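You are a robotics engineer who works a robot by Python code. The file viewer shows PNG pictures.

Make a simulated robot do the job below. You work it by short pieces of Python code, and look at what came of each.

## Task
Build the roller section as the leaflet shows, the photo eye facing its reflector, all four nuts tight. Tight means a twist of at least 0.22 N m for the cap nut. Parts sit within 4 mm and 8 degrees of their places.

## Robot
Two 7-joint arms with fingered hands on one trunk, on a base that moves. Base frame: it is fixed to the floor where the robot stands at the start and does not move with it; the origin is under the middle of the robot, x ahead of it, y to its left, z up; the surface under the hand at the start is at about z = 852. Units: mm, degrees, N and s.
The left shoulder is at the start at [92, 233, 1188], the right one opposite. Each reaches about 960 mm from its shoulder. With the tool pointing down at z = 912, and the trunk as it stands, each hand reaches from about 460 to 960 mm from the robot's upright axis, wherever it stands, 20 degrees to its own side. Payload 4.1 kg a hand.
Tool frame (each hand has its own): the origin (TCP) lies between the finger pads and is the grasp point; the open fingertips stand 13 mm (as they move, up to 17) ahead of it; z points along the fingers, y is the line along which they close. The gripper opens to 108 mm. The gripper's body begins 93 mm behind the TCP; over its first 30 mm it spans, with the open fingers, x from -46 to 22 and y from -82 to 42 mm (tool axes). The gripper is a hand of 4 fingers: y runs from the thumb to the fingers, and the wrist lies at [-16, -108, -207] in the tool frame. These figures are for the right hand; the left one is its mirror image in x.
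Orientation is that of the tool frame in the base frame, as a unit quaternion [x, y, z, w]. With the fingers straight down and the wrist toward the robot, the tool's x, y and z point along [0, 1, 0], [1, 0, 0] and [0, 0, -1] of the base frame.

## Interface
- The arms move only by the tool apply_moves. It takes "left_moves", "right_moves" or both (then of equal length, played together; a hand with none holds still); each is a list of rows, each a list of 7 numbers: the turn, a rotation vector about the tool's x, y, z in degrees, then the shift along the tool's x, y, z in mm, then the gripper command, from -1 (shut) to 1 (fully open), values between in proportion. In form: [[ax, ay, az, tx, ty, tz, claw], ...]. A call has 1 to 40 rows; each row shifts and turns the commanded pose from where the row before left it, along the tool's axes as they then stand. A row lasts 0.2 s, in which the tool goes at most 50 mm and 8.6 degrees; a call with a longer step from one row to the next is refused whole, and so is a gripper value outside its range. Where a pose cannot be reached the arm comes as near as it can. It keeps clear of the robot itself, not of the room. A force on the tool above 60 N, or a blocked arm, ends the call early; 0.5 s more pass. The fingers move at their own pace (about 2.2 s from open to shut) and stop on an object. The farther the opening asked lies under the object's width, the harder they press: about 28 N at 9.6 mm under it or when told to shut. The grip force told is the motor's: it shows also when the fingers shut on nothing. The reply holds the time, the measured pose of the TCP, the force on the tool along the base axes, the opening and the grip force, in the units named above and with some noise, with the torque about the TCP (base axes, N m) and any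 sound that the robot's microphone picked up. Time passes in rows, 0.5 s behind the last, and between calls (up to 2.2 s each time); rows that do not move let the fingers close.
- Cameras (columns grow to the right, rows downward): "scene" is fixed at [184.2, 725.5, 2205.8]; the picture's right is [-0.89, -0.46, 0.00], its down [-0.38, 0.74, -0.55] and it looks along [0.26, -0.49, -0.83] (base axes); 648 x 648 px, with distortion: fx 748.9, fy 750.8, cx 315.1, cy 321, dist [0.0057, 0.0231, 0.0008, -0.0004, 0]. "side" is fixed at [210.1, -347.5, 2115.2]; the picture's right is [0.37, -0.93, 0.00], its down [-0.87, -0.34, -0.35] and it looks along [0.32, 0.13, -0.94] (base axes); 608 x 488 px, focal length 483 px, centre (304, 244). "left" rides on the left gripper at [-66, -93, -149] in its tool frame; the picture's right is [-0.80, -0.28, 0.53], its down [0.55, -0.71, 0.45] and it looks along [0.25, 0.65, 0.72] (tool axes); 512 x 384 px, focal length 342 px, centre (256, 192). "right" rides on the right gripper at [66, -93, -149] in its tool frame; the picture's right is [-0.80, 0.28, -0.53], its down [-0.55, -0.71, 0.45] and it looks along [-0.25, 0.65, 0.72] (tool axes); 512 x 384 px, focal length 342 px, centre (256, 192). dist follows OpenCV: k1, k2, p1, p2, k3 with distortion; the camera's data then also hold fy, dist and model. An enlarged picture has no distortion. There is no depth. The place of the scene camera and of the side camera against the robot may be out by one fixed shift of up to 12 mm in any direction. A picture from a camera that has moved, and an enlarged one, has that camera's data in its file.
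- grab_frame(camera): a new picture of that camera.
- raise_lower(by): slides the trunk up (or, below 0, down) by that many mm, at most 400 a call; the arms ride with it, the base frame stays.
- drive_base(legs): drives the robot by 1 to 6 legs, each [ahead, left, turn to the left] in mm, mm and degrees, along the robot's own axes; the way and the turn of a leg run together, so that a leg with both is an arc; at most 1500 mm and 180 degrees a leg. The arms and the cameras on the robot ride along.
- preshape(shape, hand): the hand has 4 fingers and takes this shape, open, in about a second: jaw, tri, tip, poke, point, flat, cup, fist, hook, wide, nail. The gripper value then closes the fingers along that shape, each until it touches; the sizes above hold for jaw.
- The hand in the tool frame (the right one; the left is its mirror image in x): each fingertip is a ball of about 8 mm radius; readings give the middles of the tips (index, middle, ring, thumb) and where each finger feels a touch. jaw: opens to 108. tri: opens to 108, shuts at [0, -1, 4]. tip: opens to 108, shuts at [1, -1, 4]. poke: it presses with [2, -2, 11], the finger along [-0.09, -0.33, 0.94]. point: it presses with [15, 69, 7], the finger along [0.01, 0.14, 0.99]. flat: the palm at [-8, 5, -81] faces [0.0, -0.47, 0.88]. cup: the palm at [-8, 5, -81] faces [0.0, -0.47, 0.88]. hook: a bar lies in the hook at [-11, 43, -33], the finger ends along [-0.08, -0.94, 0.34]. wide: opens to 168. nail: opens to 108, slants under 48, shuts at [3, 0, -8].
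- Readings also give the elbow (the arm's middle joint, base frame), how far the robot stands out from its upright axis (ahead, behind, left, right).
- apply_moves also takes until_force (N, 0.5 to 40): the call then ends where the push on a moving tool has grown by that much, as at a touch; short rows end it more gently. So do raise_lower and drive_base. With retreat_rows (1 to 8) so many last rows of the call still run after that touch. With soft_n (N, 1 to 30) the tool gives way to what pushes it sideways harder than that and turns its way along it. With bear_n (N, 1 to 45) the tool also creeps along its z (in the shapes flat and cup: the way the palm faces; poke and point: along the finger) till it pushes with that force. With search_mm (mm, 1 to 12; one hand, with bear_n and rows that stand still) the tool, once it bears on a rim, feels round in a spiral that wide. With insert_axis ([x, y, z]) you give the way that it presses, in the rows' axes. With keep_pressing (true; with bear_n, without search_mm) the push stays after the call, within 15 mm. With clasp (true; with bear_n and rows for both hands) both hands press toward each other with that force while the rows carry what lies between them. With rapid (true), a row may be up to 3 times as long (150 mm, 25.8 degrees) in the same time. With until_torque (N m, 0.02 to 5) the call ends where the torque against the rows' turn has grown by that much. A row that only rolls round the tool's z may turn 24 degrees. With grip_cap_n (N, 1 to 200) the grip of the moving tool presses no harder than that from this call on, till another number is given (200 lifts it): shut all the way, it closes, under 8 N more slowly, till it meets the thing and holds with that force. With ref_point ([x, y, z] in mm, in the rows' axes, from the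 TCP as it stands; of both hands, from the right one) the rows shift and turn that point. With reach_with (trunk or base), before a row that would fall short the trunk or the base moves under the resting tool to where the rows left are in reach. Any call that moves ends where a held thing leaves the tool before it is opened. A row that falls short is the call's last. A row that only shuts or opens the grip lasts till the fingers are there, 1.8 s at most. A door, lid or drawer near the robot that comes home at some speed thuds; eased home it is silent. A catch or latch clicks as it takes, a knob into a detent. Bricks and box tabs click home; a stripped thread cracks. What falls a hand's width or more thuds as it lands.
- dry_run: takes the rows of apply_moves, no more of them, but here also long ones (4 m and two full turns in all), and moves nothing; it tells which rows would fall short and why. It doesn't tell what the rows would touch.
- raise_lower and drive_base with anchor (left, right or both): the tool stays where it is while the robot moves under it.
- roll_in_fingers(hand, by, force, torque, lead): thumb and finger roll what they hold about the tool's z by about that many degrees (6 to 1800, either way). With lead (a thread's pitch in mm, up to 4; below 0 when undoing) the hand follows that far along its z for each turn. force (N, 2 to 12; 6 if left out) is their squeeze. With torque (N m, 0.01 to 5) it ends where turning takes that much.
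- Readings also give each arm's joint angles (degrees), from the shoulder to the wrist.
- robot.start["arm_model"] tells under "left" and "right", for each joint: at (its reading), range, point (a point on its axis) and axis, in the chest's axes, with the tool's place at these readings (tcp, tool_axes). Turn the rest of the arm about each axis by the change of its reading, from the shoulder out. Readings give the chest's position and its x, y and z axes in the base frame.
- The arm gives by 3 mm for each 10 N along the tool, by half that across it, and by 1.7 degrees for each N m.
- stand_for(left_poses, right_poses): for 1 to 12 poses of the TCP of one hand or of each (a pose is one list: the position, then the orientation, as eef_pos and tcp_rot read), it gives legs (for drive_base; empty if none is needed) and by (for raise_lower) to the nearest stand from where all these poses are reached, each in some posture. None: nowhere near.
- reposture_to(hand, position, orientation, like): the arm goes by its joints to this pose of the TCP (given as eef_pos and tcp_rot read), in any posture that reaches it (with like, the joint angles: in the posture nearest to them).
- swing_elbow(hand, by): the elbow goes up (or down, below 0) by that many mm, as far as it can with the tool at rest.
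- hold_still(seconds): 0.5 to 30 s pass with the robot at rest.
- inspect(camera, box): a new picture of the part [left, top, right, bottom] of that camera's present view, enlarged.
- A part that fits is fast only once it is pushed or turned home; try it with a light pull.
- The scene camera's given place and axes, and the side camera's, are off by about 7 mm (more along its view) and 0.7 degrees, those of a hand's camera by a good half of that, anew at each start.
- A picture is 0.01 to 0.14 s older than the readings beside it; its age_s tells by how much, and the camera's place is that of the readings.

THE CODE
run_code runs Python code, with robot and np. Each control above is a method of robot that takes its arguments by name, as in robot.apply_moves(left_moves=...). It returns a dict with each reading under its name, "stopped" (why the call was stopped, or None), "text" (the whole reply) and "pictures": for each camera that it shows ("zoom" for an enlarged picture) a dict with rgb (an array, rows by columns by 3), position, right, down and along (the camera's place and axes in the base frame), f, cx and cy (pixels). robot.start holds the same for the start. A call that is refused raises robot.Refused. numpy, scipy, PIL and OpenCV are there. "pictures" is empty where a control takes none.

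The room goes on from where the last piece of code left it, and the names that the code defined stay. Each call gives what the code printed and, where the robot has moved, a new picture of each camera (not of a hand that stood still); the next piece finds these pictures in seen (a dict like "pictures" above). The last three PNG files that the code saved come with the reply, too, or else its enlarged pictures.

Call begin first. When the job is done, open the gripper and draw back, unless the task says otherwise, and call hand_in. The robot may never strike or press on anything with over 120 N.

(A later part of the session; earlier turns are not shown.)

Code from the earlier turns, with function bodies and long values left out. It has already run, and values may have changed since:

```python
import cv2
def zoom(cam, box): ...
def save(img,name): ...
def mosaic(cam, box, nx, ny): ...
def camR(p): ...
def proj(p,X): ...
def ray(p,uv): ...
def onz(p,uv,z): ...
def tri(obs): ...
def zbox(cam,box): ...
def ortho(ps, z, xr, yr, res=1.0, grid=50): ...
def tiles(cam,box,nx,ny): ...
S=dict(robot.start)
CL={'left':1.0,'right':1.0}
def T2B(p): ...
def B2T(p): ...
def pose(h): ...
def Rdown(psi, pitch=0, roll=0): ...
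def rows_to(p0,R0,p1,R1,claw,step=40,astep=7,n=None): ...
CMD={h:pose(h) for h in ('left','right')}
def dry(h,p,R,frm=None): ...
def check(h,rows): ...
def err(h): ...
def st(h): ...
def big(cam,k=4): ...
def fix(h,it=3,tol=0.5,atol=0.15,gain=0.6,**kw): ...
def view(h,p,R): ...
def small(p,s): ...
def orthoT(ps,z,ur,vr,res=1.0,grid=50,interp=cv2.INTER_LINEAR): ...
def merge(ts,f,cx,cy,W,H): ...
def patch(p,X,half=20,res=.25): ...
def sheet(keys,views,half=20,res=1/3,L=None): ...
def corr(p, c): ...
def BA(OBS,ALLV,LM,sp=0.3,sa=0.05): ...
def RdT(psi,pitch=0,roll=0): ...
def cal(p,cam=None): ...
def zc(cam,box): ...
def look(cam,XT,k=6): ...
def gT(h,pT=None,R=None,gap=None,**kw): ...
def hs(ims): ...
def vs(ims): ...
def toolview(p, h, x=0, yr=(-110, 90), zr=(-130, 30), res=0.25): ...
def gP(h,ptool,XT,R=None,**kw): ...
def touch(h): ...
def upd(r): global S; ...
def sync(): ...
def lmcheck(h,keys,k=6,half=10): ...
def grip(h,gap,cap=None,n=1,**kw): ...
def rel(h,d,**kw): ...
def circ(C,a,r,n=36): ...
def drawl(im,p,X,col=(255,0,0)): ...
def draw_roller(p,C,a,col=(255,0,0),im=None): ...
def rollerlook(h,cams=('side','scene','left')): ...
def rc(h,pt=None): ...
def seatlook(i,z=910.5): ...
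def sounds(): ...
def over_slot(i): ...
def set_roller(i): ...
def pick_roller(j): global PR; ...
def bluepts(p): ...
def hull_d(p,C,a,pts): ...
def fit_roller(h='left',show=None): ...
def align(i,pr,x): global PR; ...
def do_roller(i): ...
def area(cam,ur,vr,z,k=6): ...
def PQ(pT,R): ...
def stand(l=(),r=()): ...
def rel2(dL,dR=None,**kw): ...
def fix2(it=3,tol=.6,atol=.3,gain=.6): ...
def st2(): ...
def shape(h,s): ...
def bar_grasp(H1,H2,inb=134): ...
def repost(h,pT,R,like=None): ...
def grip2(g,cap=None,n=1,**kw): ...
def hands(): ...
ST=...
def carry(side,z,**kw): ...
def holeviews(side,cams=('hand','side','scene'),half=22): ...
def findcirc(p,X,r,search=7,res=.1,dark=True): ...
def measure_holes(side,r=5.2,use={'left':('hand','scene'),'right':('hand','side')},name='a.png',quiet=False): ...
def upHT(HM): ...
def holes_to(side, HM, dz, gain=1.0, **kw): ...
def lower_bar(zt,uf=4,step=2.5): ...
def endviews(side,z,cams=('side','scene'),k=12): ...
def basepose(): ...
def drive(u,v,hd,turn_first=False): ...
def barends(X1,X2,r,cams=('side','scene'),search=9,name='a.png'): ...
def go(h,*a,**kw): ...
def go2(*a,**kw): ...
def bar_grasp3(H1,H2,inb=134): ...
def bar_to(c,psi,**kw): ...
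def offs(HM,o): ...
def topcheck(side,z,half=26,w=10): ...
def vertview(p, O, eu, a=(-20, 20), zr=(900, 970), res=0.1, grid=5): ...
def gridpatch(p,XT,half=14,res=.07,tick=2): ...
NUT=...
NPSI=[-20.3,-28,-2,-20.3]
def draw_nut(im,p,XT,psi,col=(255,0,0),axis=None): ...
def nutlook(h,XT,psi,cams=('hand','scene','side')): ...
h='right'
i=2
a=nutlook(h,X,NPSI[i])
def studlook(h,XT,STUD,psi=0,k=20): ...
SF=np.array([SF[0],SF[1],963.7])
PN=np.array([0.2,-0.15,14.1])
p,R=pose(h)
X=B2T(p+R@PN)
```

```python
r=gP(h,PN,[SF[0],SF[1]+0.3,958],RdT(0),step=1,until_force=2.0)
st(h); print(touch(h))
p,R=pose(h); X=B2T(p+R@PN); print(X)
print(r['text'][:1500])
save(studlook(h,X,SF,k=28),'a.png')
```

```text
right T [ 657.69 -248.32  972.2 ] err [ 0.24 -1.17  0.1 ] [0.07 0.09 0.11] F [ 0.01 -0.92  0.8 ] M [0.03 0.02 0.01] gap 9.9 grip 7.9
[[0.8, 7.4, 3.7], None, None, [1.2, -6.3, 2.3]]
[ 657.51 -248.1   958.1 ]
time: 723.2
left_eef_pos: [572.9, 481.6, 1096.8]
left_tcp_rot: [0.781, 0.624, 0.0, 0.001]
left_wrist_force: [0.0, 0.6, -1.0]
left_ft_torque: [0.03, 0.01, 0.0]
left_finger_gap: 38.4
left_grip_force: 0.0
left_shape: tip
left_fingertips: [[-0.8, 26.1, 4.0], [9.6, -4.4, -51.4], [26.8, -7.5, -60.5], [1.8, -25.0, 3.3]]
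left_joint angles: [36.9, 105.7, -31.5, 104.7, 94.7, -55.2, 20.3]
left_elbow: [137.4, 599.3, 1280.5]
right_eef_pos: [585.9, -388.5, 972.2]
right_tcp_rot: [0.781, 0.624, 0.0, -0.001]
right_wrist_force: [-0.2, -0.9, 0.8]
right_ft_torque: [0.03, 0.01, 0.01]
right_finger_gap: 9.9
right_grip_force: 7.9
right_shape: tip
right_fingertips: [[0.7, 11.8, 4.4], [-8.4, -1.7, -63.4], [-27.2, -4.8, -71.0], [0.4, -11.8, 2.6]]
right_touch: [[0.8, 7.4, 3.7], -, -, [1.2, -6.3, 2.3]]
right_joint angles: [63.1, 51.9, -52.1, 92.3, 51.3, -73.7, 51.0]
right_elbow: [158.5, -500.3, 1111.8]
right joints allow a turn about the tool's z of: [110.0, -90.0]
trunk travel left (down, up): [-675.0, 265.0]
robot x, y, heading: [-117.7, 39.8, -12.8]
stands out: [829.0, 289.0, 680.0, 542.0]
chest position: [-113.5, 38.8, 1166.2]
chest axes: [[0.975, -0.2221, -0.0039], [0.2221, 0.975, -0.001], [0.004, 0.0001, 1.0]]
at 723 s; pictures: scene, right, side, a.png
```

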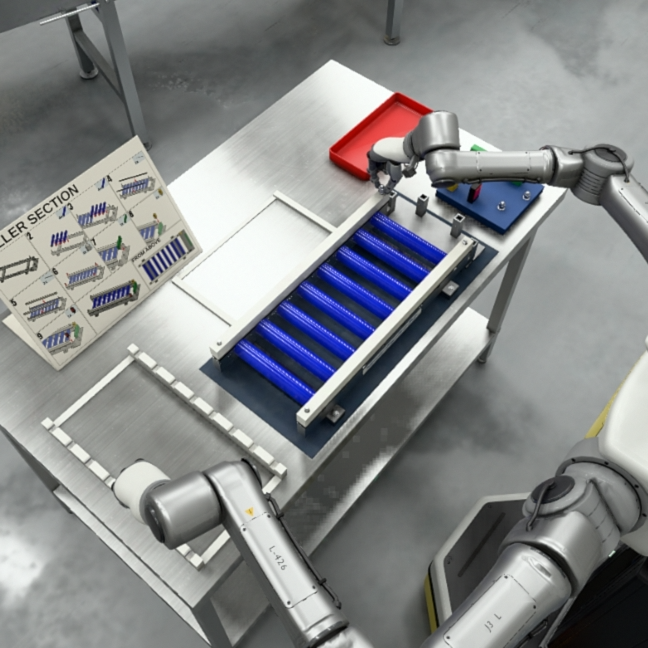

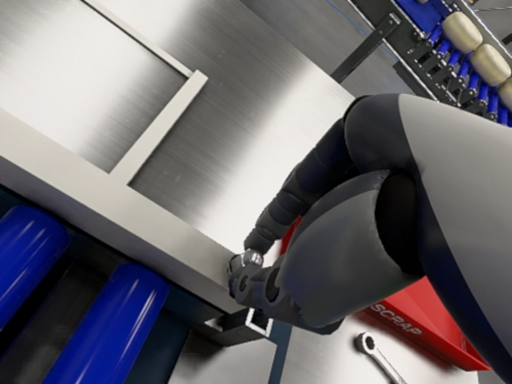

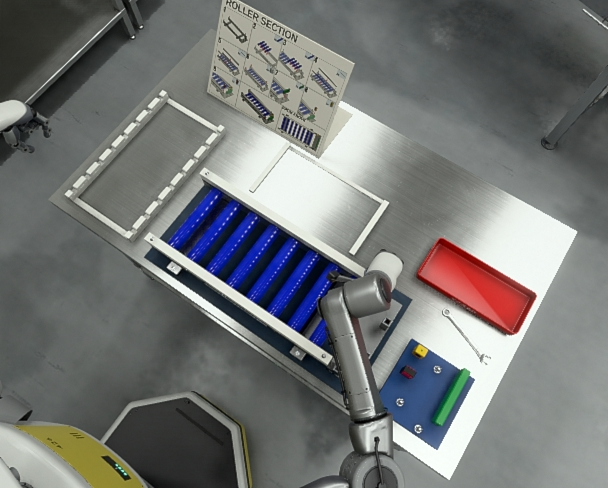

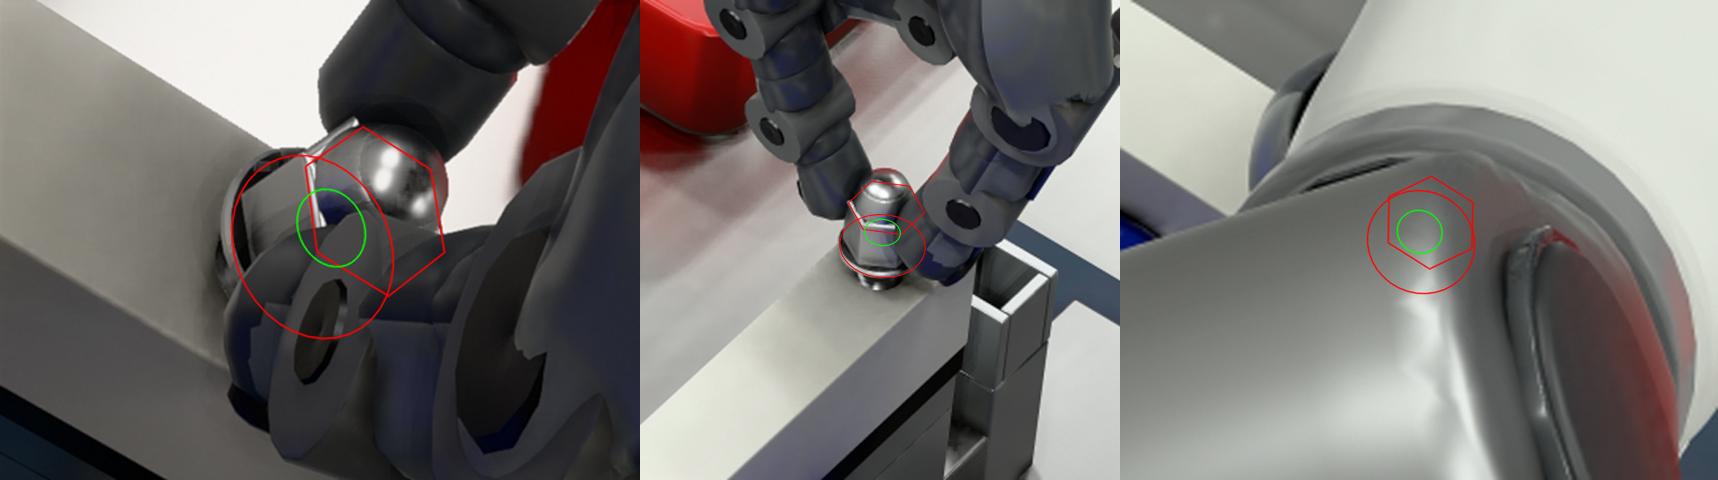

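```python
r=upd(robot.apply_moves(right_moves=[[0,0,0,0,0,0,CL[h]]]*6,bear_n=3)); sync()
print(r['stopped'],sounds()); st(h); print(touch(h))
p,R=pose(h); X=B2T(p+R@PN); print(X)
save(studlook(h,X,SF,k=28),'a.png')
```

```text
None []
right T [ 657.86 -248.18  972.4 ] err [0. 0. 0.] [0. 0. 0.] F [-1.02 -1.36  2.5 ] M [-0.01 -0.03 -0.03] gap 9.8 grip 7.9
[[0.9, 6.8, 3.1], None, None, [0.0, -6.4, 3.4]]
[ 657.72 -247.95  958.3 ]
at 725 s; pictures: scene, side, a.png
```

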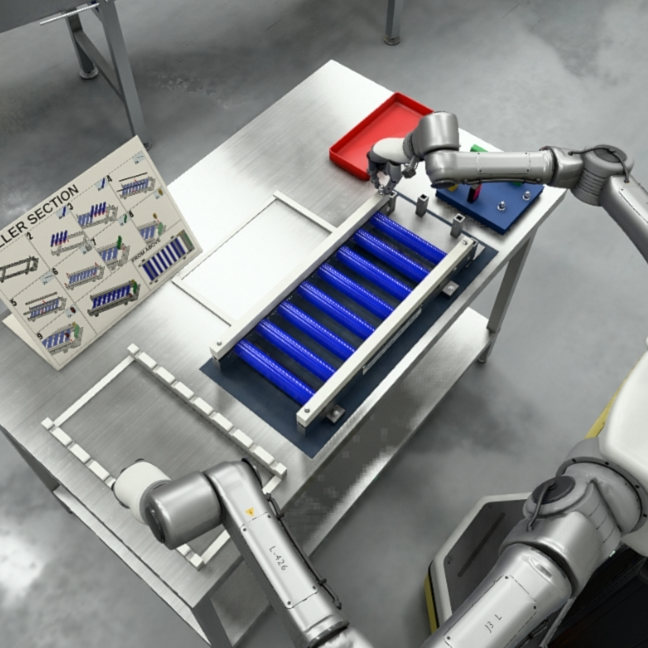

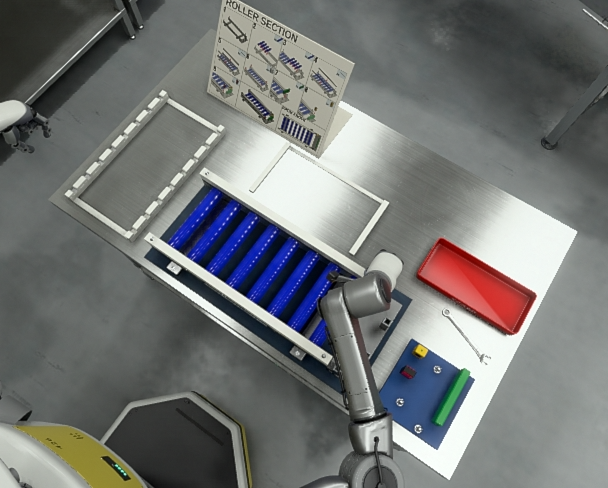

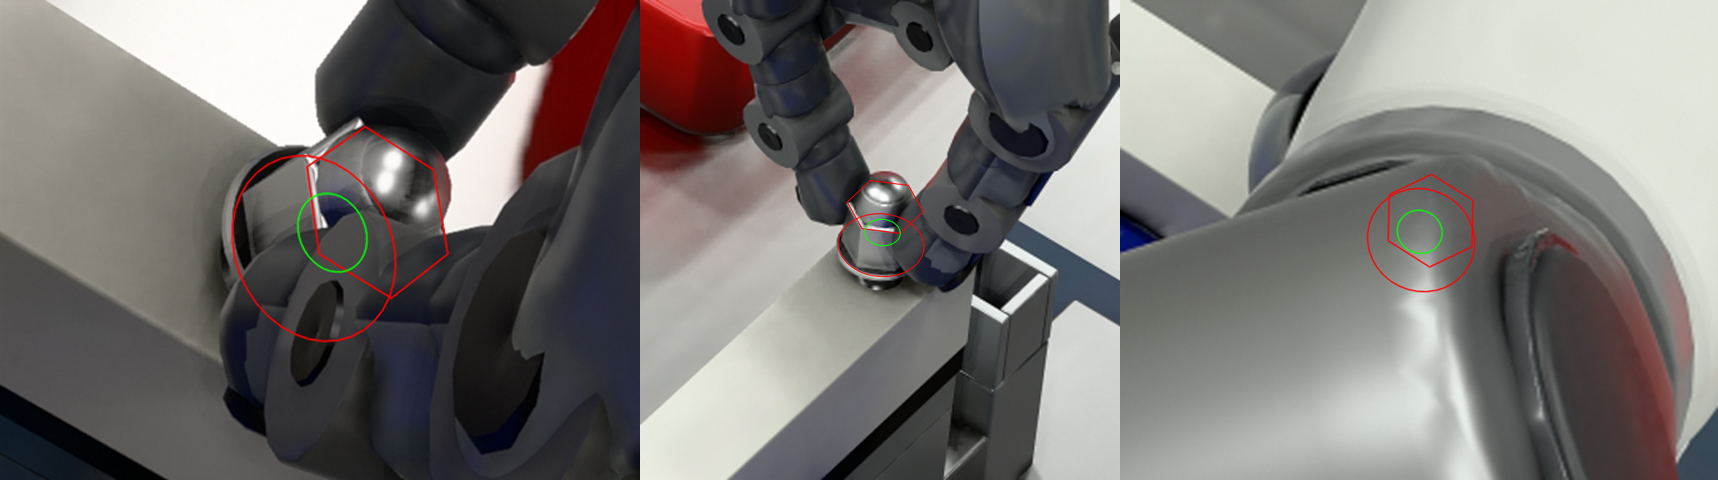

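```python
def roll(h,by,**kw):
    r=upd(robot.roll_in_fingers(hand=h,by=by,**kw)); sync()
    extra={k:v for k,v in r.items() if not (k.startswith('left') or k.startswith('right') or k in ('text','pictures','chest position','chest axes','stands out','trunk travel left (down, up)','robot x, y, heading'))}
    print(extra); st(h); print(touch(h), S[h+'_fingertips'])
    return r
r=roll(h,360,lead=1.25,torque=0.3)
print(r['text'])
p,R=pose(h); X=B2T(p+R@PN); print(X)
save(studlook(h,X,SF,k=28),'a.png')
```

```text
{'stopped': None, 'time': 785.1, 'fingers rolled': 272.0, 'strokes': 8}
right T [ 657.48 -247.44  971.1 ] err [0. 0. 0.] [0. 0. 0.] F [-0.42  0.93  0.4 ] M [-0.01  0.03 -0.05] gap 18.1 grip 0.1
None [[0.3, 16.8, 4.8], [-8.3, -5.0, -54.5], [-26.5, -8.4, -59.8], [-1.6, -17.9, 3.7]]
time: 785.1
left_eef_pos: [572.9, 481.7, 1096.7]
left_tcp_rot: [0.781, 0.624, 0.0, 0.001]
left_wrist_force: [0.0, 1.0, -0.6]
left_mean force: [-0.03, -0.07, -0.05]
left_ft_torque: [-0.01, 0.01, 0.02]
left_finger_gap: 38.4
left_grip_force: 0.0
left_shape: tip
left_fingertips: [[-0.8, 26.1, 4.0], [9.6, -4.4, -51.4], [26.8, -7.5, -60.5], [1.8, -25.0, 3.3]]
left_joint angles: [36.7, 105.8, -31.3, 104.9, 94.6, -55.1, 20.5]
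left_elbow: [132.9, 602.4, 1279.7]
right_eef_pos: [585.9, -387.6, 971.1]
right_tcp_rot: [0.993, -0.117, 0.0, 0.003]
right_wrist_force: [-0.2, 1.0, 0.4]
right_mean force: [0.19, -0.39, -0.01]
right_ft_torque: [0.0, 0.03, -0.05]
right_finger_gap: 18.1
right_grip_force: 0.1
right_shape: tip
right_fingertips: [[0.3, 16.8, 4.8], [-8.3, -5.0, -54.5], [-26.5, -8.4, -59.8], [-1.6, -17.9, 3.7]]
right_joint angles: [80.3, 32.7, -69.2, 62.3, 57.1, -114.6, 129.1]
right_elbow: [263.0, -374.7, 1156.6]
trunk travel left (down, up): [-674.0, 266.0]
robot x, y, heading: [-117.7, 39.8, -12.8]
stands out: [866.0, 289.0, 680.0, 392.0]
chest position: [-114.8, 39.3, 1167.7]
chest axes: [[0.975, -0.2221, -0.0042], [0.2221, 0.975, -0.0016], [0.0045, 0.0007, 1.0]]
fingers rolled: 272.0
strokes: 8
[ 657.7  -247.38  957.  ]
at 785 s; pictures: scene, right, side, a.png
```

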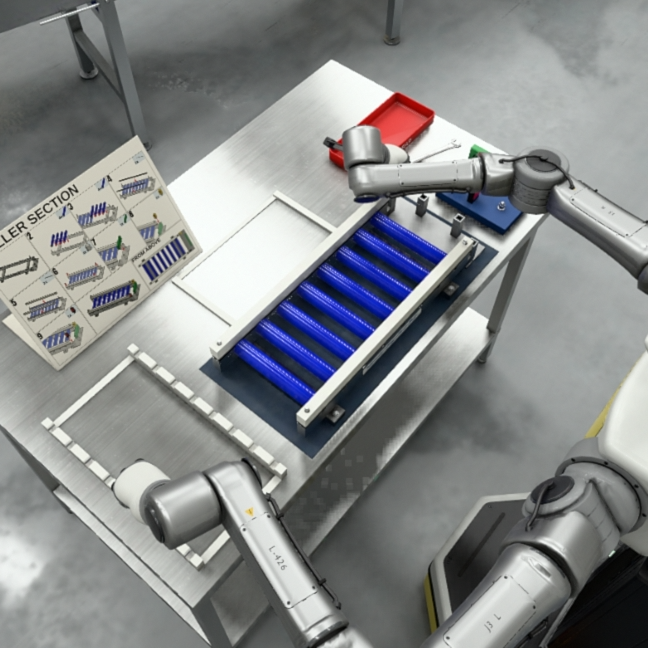

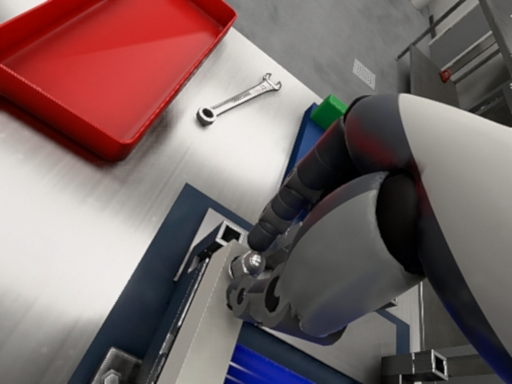

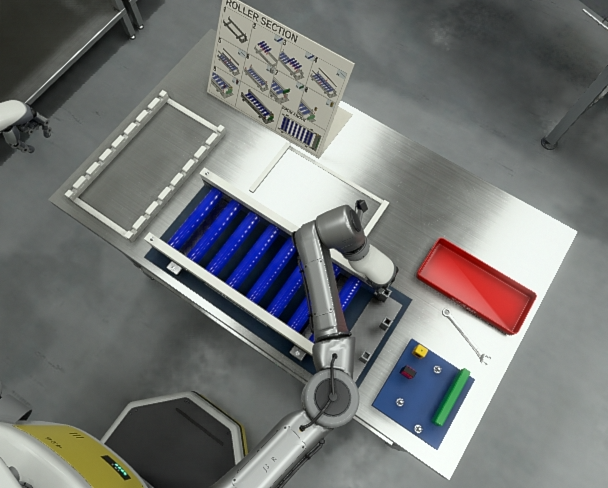

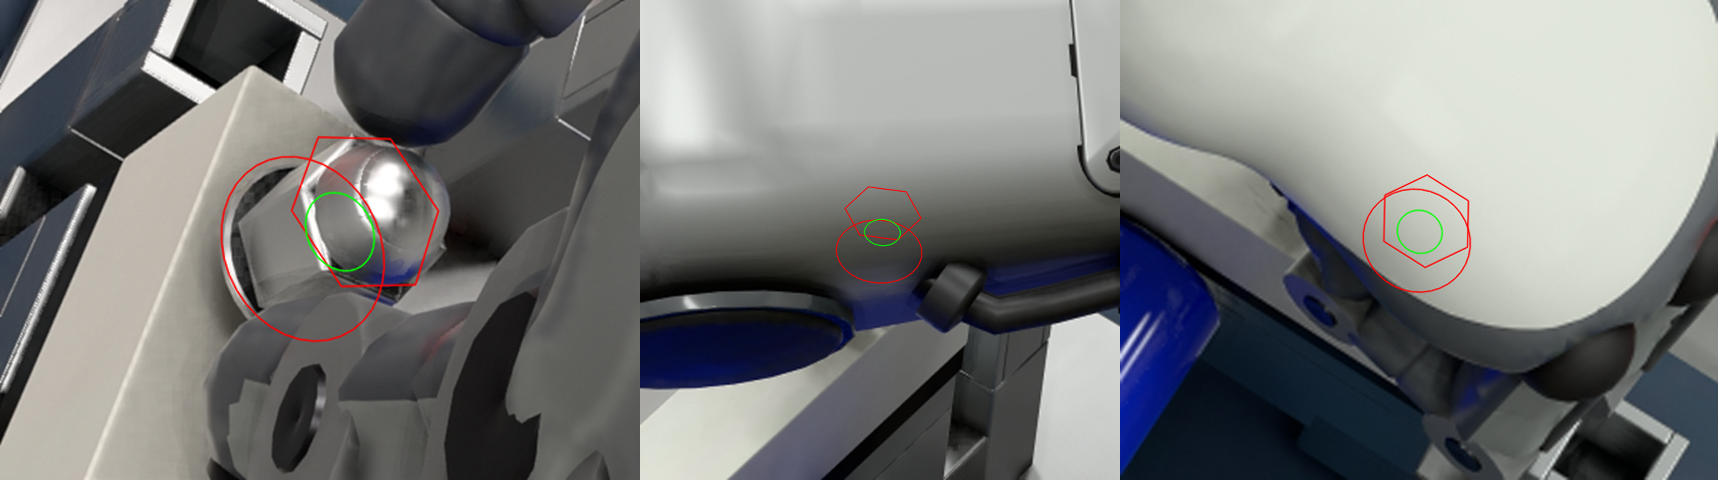

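```python
import time
grip(h,32)
gT(h,[SF[0]+0.1,SF[1],973],RdT(0),astep=7)
fix(h); st(h); print(S['right_joint angles'])
def nutz(SX,zs=None,half=16):
    p=look('scene',[SX[0],SX[1],962],28)
    o=B2T(p['position']); d=np.array([SX[0]-o[0],SX[1]-o[1]]); d/=np.linalg.norm(d)
    eu=np.array([d[1],-d[0]])
    v=vertview(p,SX,eu,(-half,half),(940,985),res=.08,grid=5)
    return v
a=studlook(h,np.array([SF[0],SF[1],957.0]),SF,k=28)
save(a,'a.png'); save(nutz(SF),'b.png')
```

```text
right T [ 657.75 -247.69  972.3 ] err [ 0.35 -0.44 -0.7 ] [ 0.    0.   -0.12] F [ 0.63 -0.06  0.  ] M [-0.01 -0.01 -0.02] gap 29.6 grip 0.1
[76.2, 58.9, -75.6, 93.7, 58.9, -60.6, 60.7]
at 791 s; pictures: scene, right, side, a.png, b.png
```

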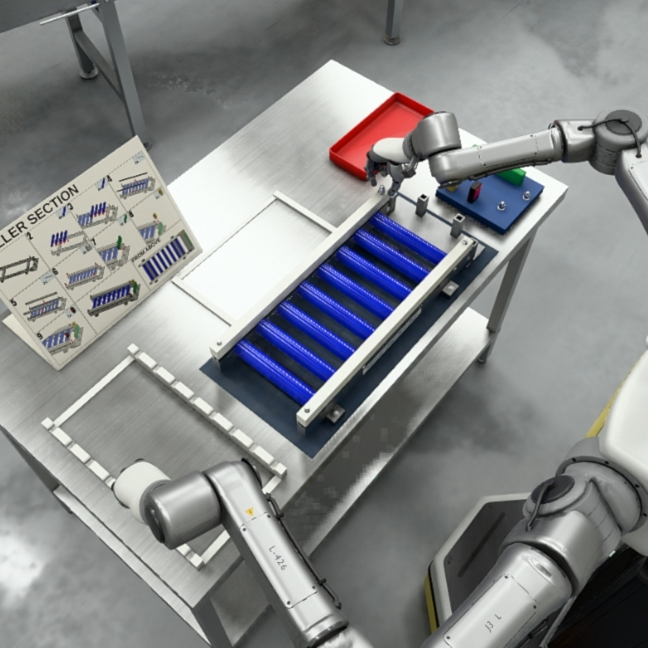

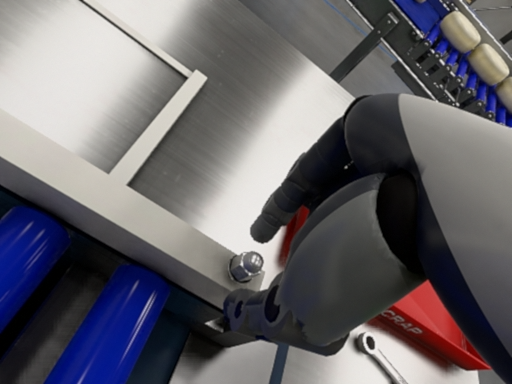

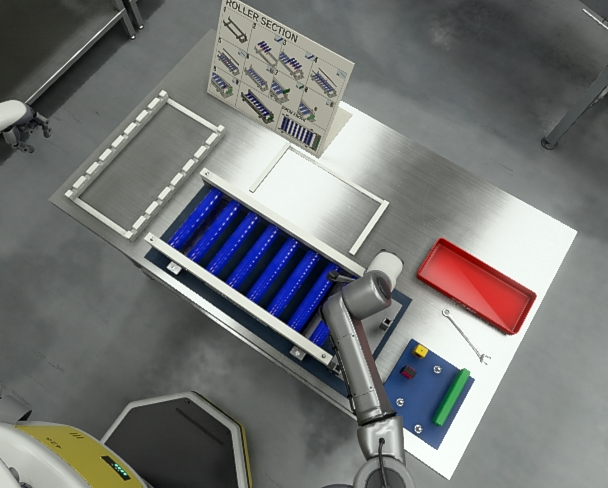

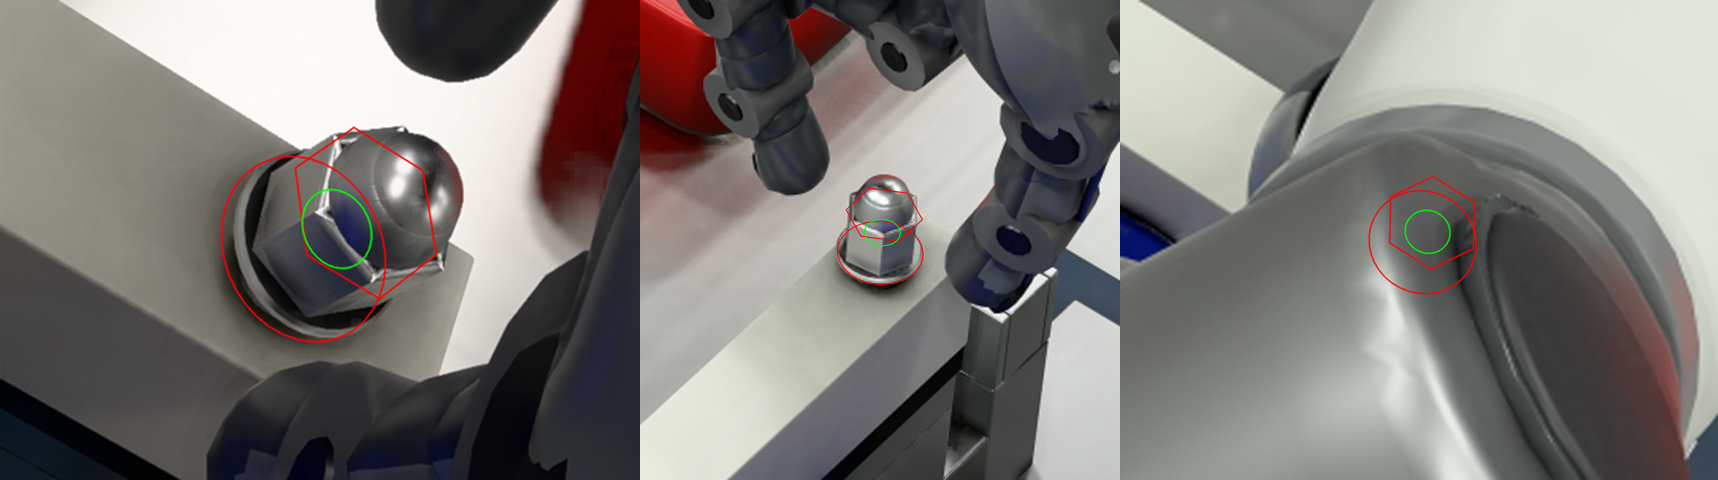

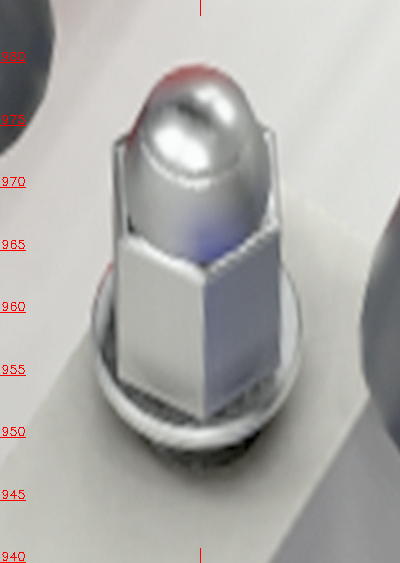

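```python
gT(h,[SF[0],SF[1]-0.2,970.9],RdT(0),gap=22,step=2); fix(h); st(h)
t0=time.time()
r=roll(h,720,lead=1.25)
print(time.time()-t0)
p,R=pose(h); X=B2T(p+R@PN); print(X)
a=studlook(h,X,SF,k=28)
save(a,'a.png'); save(nutz(SF),'b.png')
```

```text
right T [ 655.18 -246.33  971.6 ] err [-2.12  1.12  0.7 ] [-0.07 -0.09 -0.05] F [ 0.21 -0.47  0.4 ] M [-0.04 -0.02 -0.03] gap 18.7 grip 0.1
{'stopped': None, 'time': 859.5, 'fingers rolled': 451.0, 'strokes': 9}
right T [ 661.98 -249.59  970.3 ] err [0. 0. 0.] [0. 0. 0.] F [0.37 0.19 0.1 ] M [ 0.03 -0.01  0.  ] gap 16.5 grip 0.1
None [[0.7, 15.3, 3.3], [-8.2, -4.7, -50.9], [-26.9, -7.5, -60.0], [0.0, -15.6, 3.6]]
68.61048460006714
[ 662.26 -249.5   956.2 ]
at 859 s; pictures: scene, right, side, a.png, b.png
```

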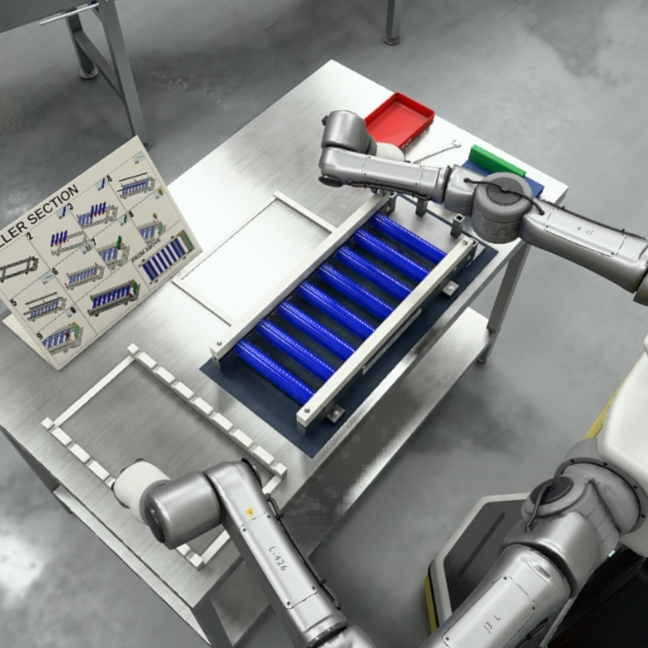

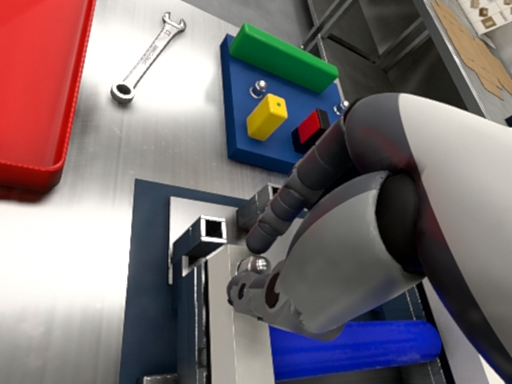

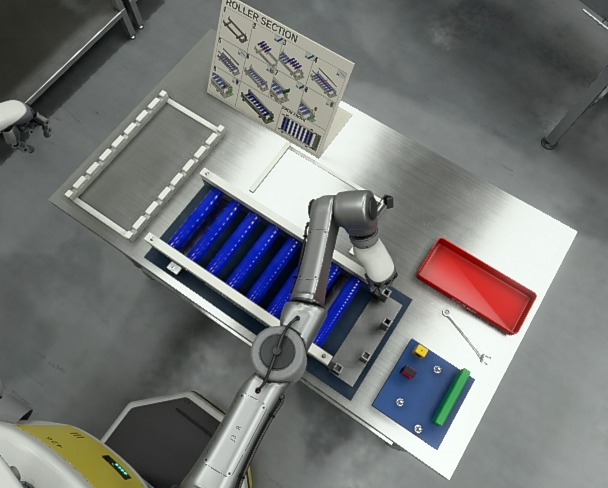

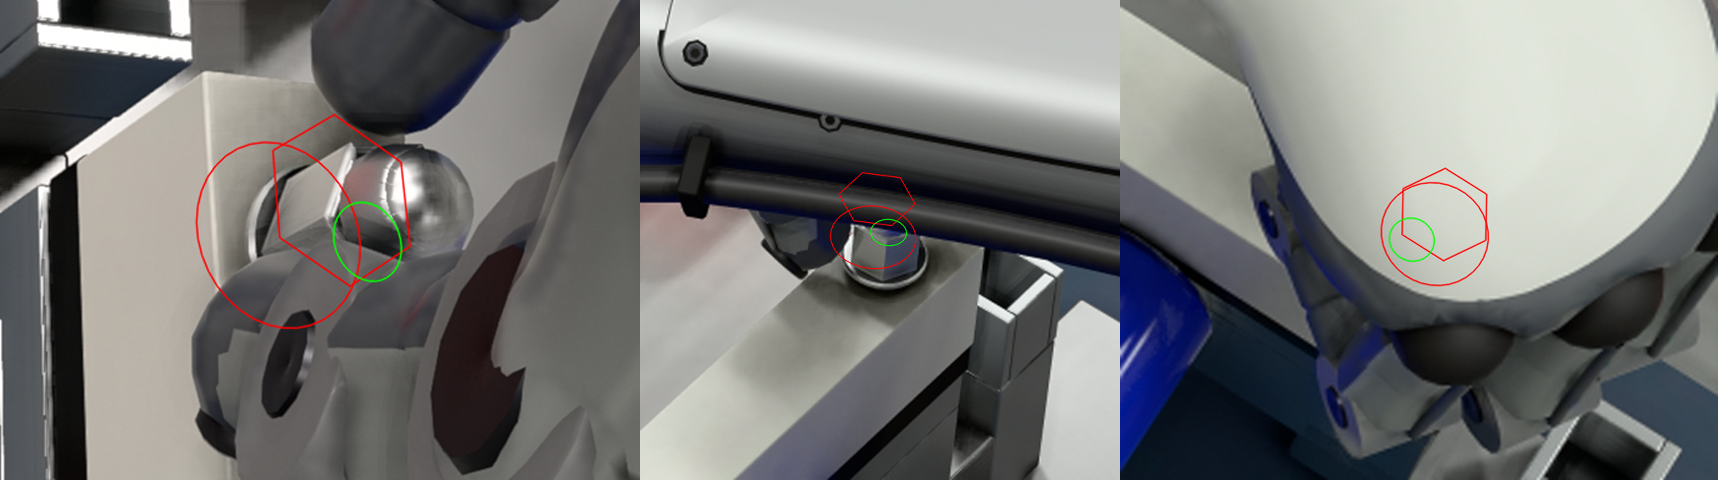

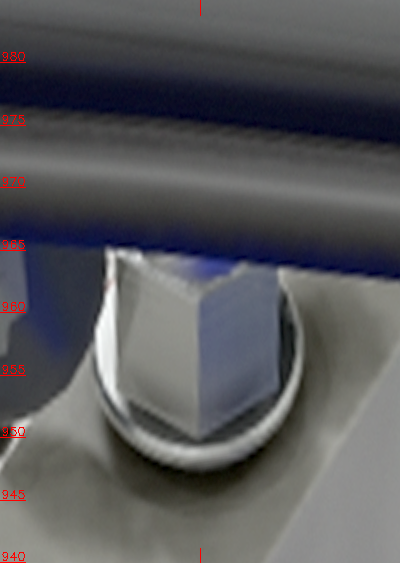

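```python
grip(h,36)
def yawT(h):
    p,R=pose(h); y=B2T(R[:,1]); return np.degrees(np.arctan2(y[1],y[0]))
print(yawT(h),S['right_joint angles'])
gT(h,[SF[0],SF[1],985],CMD[h][1],step=4)
gT(h,[SF[0],SF[1],985],RdT(-40),astep=7)
gT(h,[SF[0],SF[1],985],RdT(33),astep=7)
print(yawT(h),S['right_joint angles']); st(h)
gT(h,[SF[0],SF[1],969.2],RdT(33),step=3,until_force=4); st(h)
fix(h,it=4,gain=0.5); st(h)
a=studlook(h,np.array([SF[0],SF[1],955.5]),SF,psi=33,k=28)
save(a,'a.png'); save(nutz(SF),'b.png')
```

```text
-116.3983359008061 [88.4, 17.8, -77.1, 24.4, 68.4, -114.1, 135.1]
33.22725617518725 [86.9, 62.6, -86.8, 88.0, 92.7, -42.5, 12.1]
right T [ 654.46 -247.21  986.  ] err [-2.84  0.04  1.  ] [-0.07 -0.47  0.23] F [0.98 0.63 0.5 ] M [-0.03 -0.01 -0.01] gap 36.6 grip 0.1
right T [ 654.21 -246.14  970.1 ] err [-3.09  1.11  0.9 ] [-0.17 -0.42 -0.03] F [0.8  0.08 0.7 ] M [-0.02  0.03 -0.04] gap 36.6 grip 0.1
right T [ 655.72 -246.92  968.7 ] err [-1.58  0.33 -0.5 ] [-0.19 -0.17 -0.03] F [-0.36  0.23  0.4 ] M [0.02 0.03 0.01] gap 36.6 grip 0.1
at 872 s; pictures: scene, right, side, a.png, b.png
```

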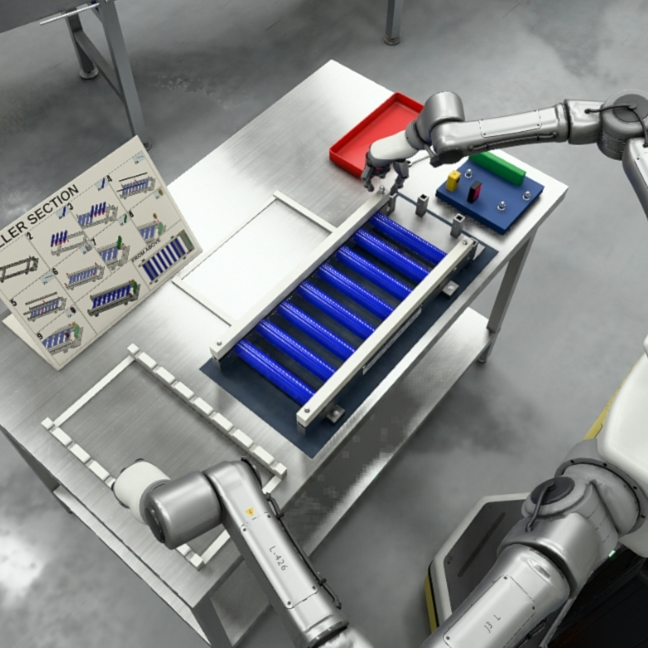

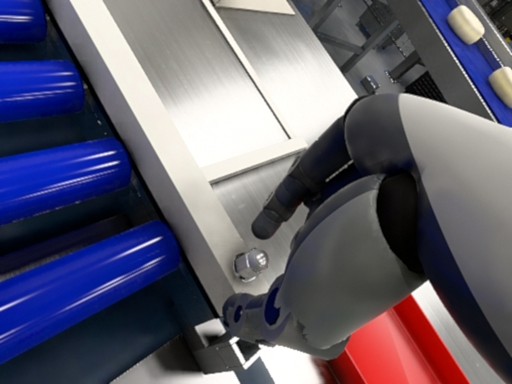

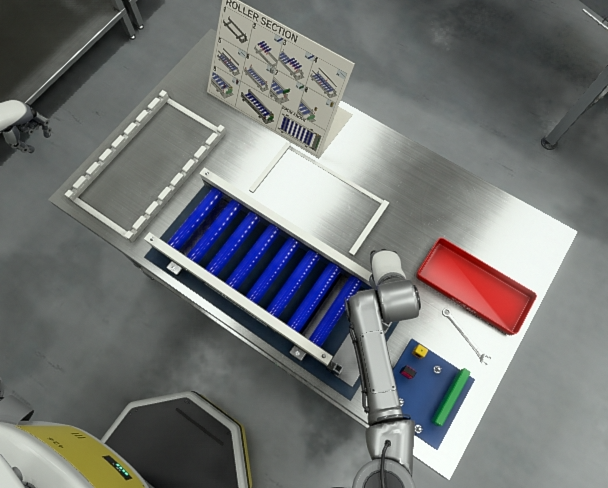

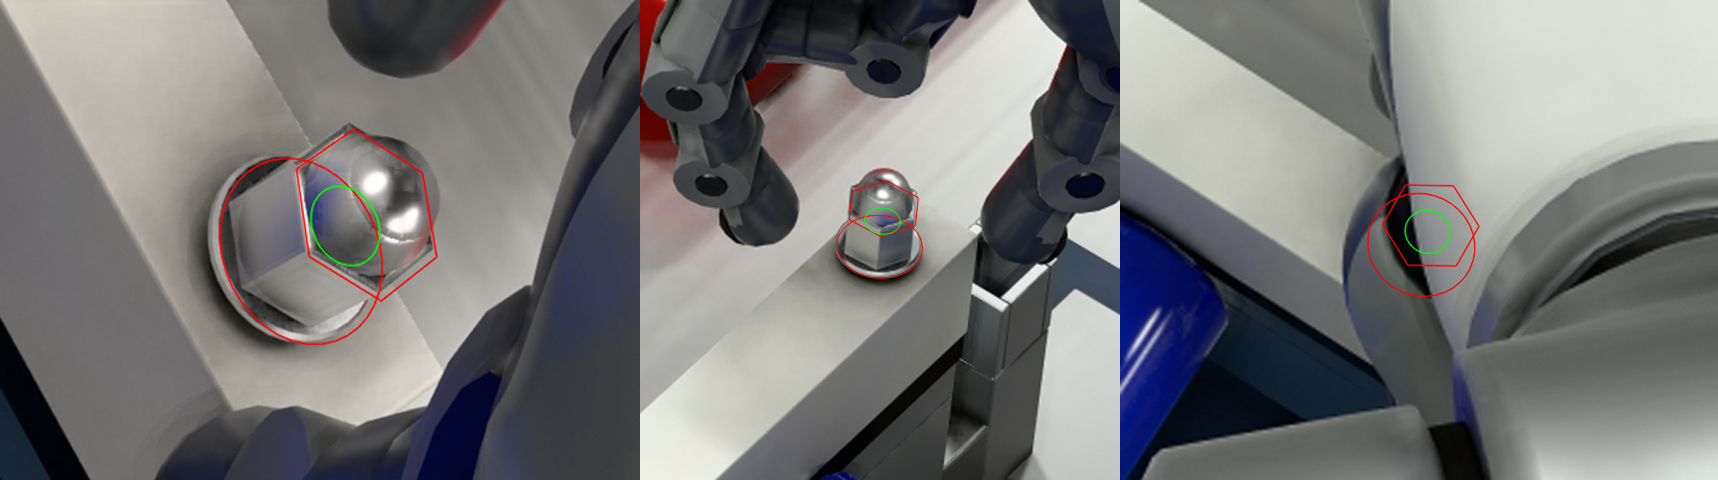

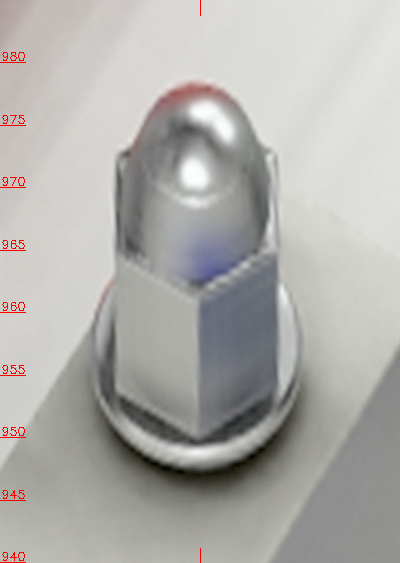

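```python
grip(h,24)
for k in range(5):
    e=err(h)[0]
    if np.linalg.norm(e)<0.7: break
    fix(h,it=1,gain=0.7); st(h)
st(h)
r=roll(h,720,lead=1.25,torque=0.3)
print(yawT(h),S['right_joint angles'],sounds())
p,R=pose(h); X=B2T(p+R@PN); print(X)
a=studlook(h,np.array([SF[0],SF[1],953.3]),SF,k=28)
save(a,'a.png'); save(nutz(SF),'b.png')
```

```text
right T [ 657.13 -248.14  969.6 ] err [-0.17 -0.89  0.4 ] [ 0.13  0.32 -0.03] F [-0.29 -0.07 -0.3 ] M [0.02 0.01 0.  ] gap 25.8 grip 0.0
right T [ 657.57 -246.91  969.4 ] err [0.27 0.34 0.2 ] [ 0.09  0.21 -0.03] F [ 0.57 -0.69 -0.2 ] M [ 0.04 -0.01 -0.01] gap 25.8 grip 0.0
right T [ 657.57 -246.91  969.4 ] err [0.27 0.34 0.2 ] [ 0.09  0.21 -0.03] F [ 0.57 -0.69 -0.2 ] M [ 0.04 -0.01 -0.01] gap 25.8 grip 0.0
{'stopped': None, 'time': 940.4, 'fingers rolled': 432.0, 'strokes': 7}
right T [ 658.96 -246.69  969.3 ] err [0. 0. 0.] [0. 0. 0.] F [ 0.2  -0.88  0.1 ] M [-0.01  0.04 -0.01] gap 16.0 grip 0.1
None [[1.5, 16.3, 3.5], [-8.5, -3.8, -55.1], [-26.7, -7.6, -59.9], [-0.3, -16.9, 3.2]]
-118.71679525469894 [87.0, 14.5, -65.0, 19.0, 55.5, -115.6, 133.8] []
[ 659.35 -246.62  955.2 ]
at 940 s; pictures: scene, right, side, a.png, b.png
```

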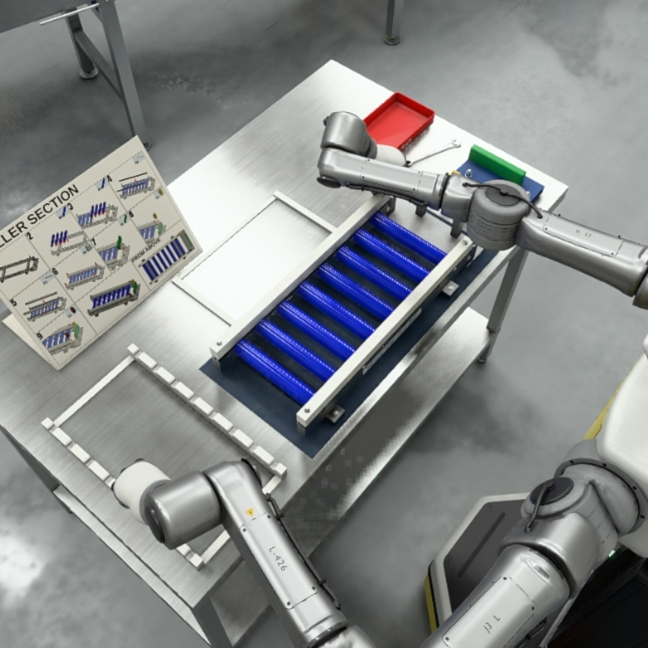

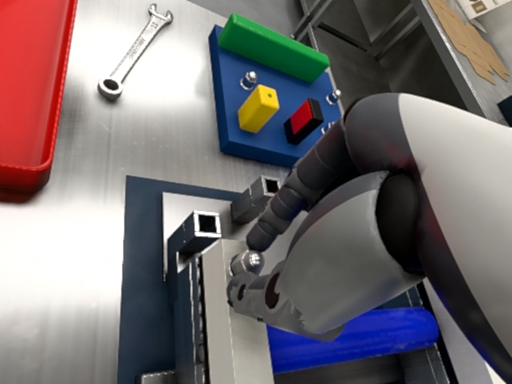

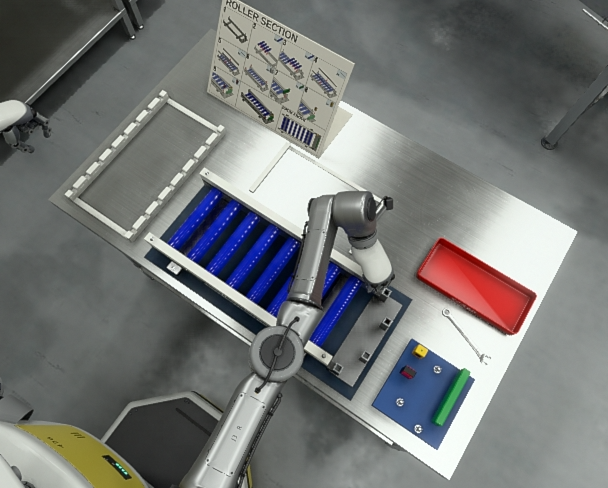

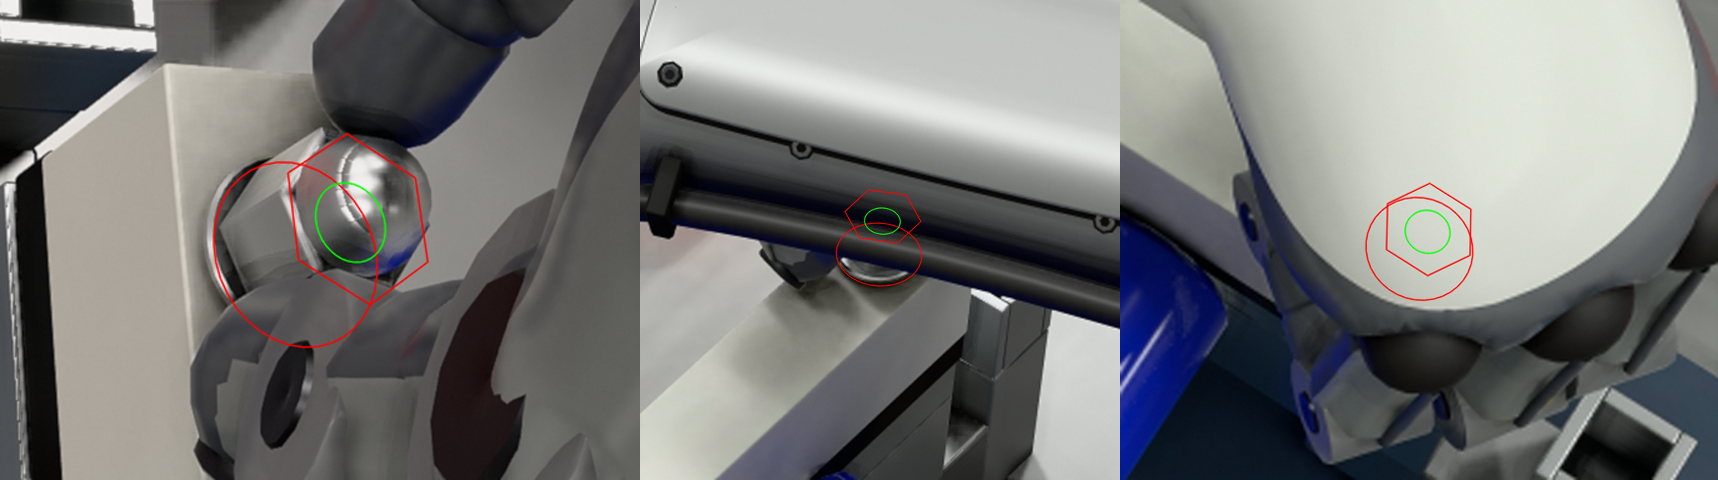

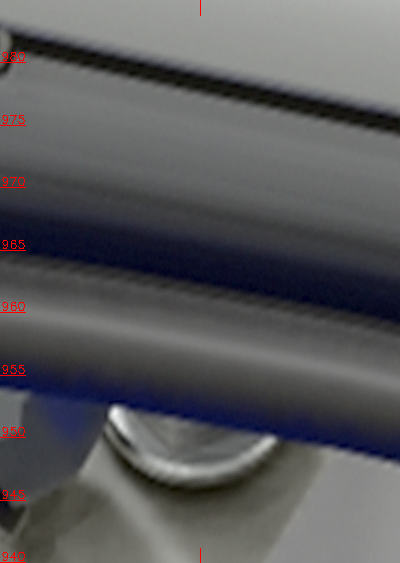

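```python
grip(h,36)
gT(h,[SF[0],SF[1],990],CMD[h][1],step=5)
gT(h,[SF[0],SF[1],1000],RdT(-40),astep=7)
gT(h,[SF[0],SF[1],1030],RdT(0),astep=7)
print(S['right_joint angles'])
save(nutz(SF),'b.png')
save(studlook(h,np.array([SF[0],SF[1],954.3]),SF,k=28),'a.png')
```

```text
[60.5, 5.0, 15.0, 82.3, -4.5, -103.4, 2.2]
at 948 s; pictures: scene, right, side, b.png, a.png
```

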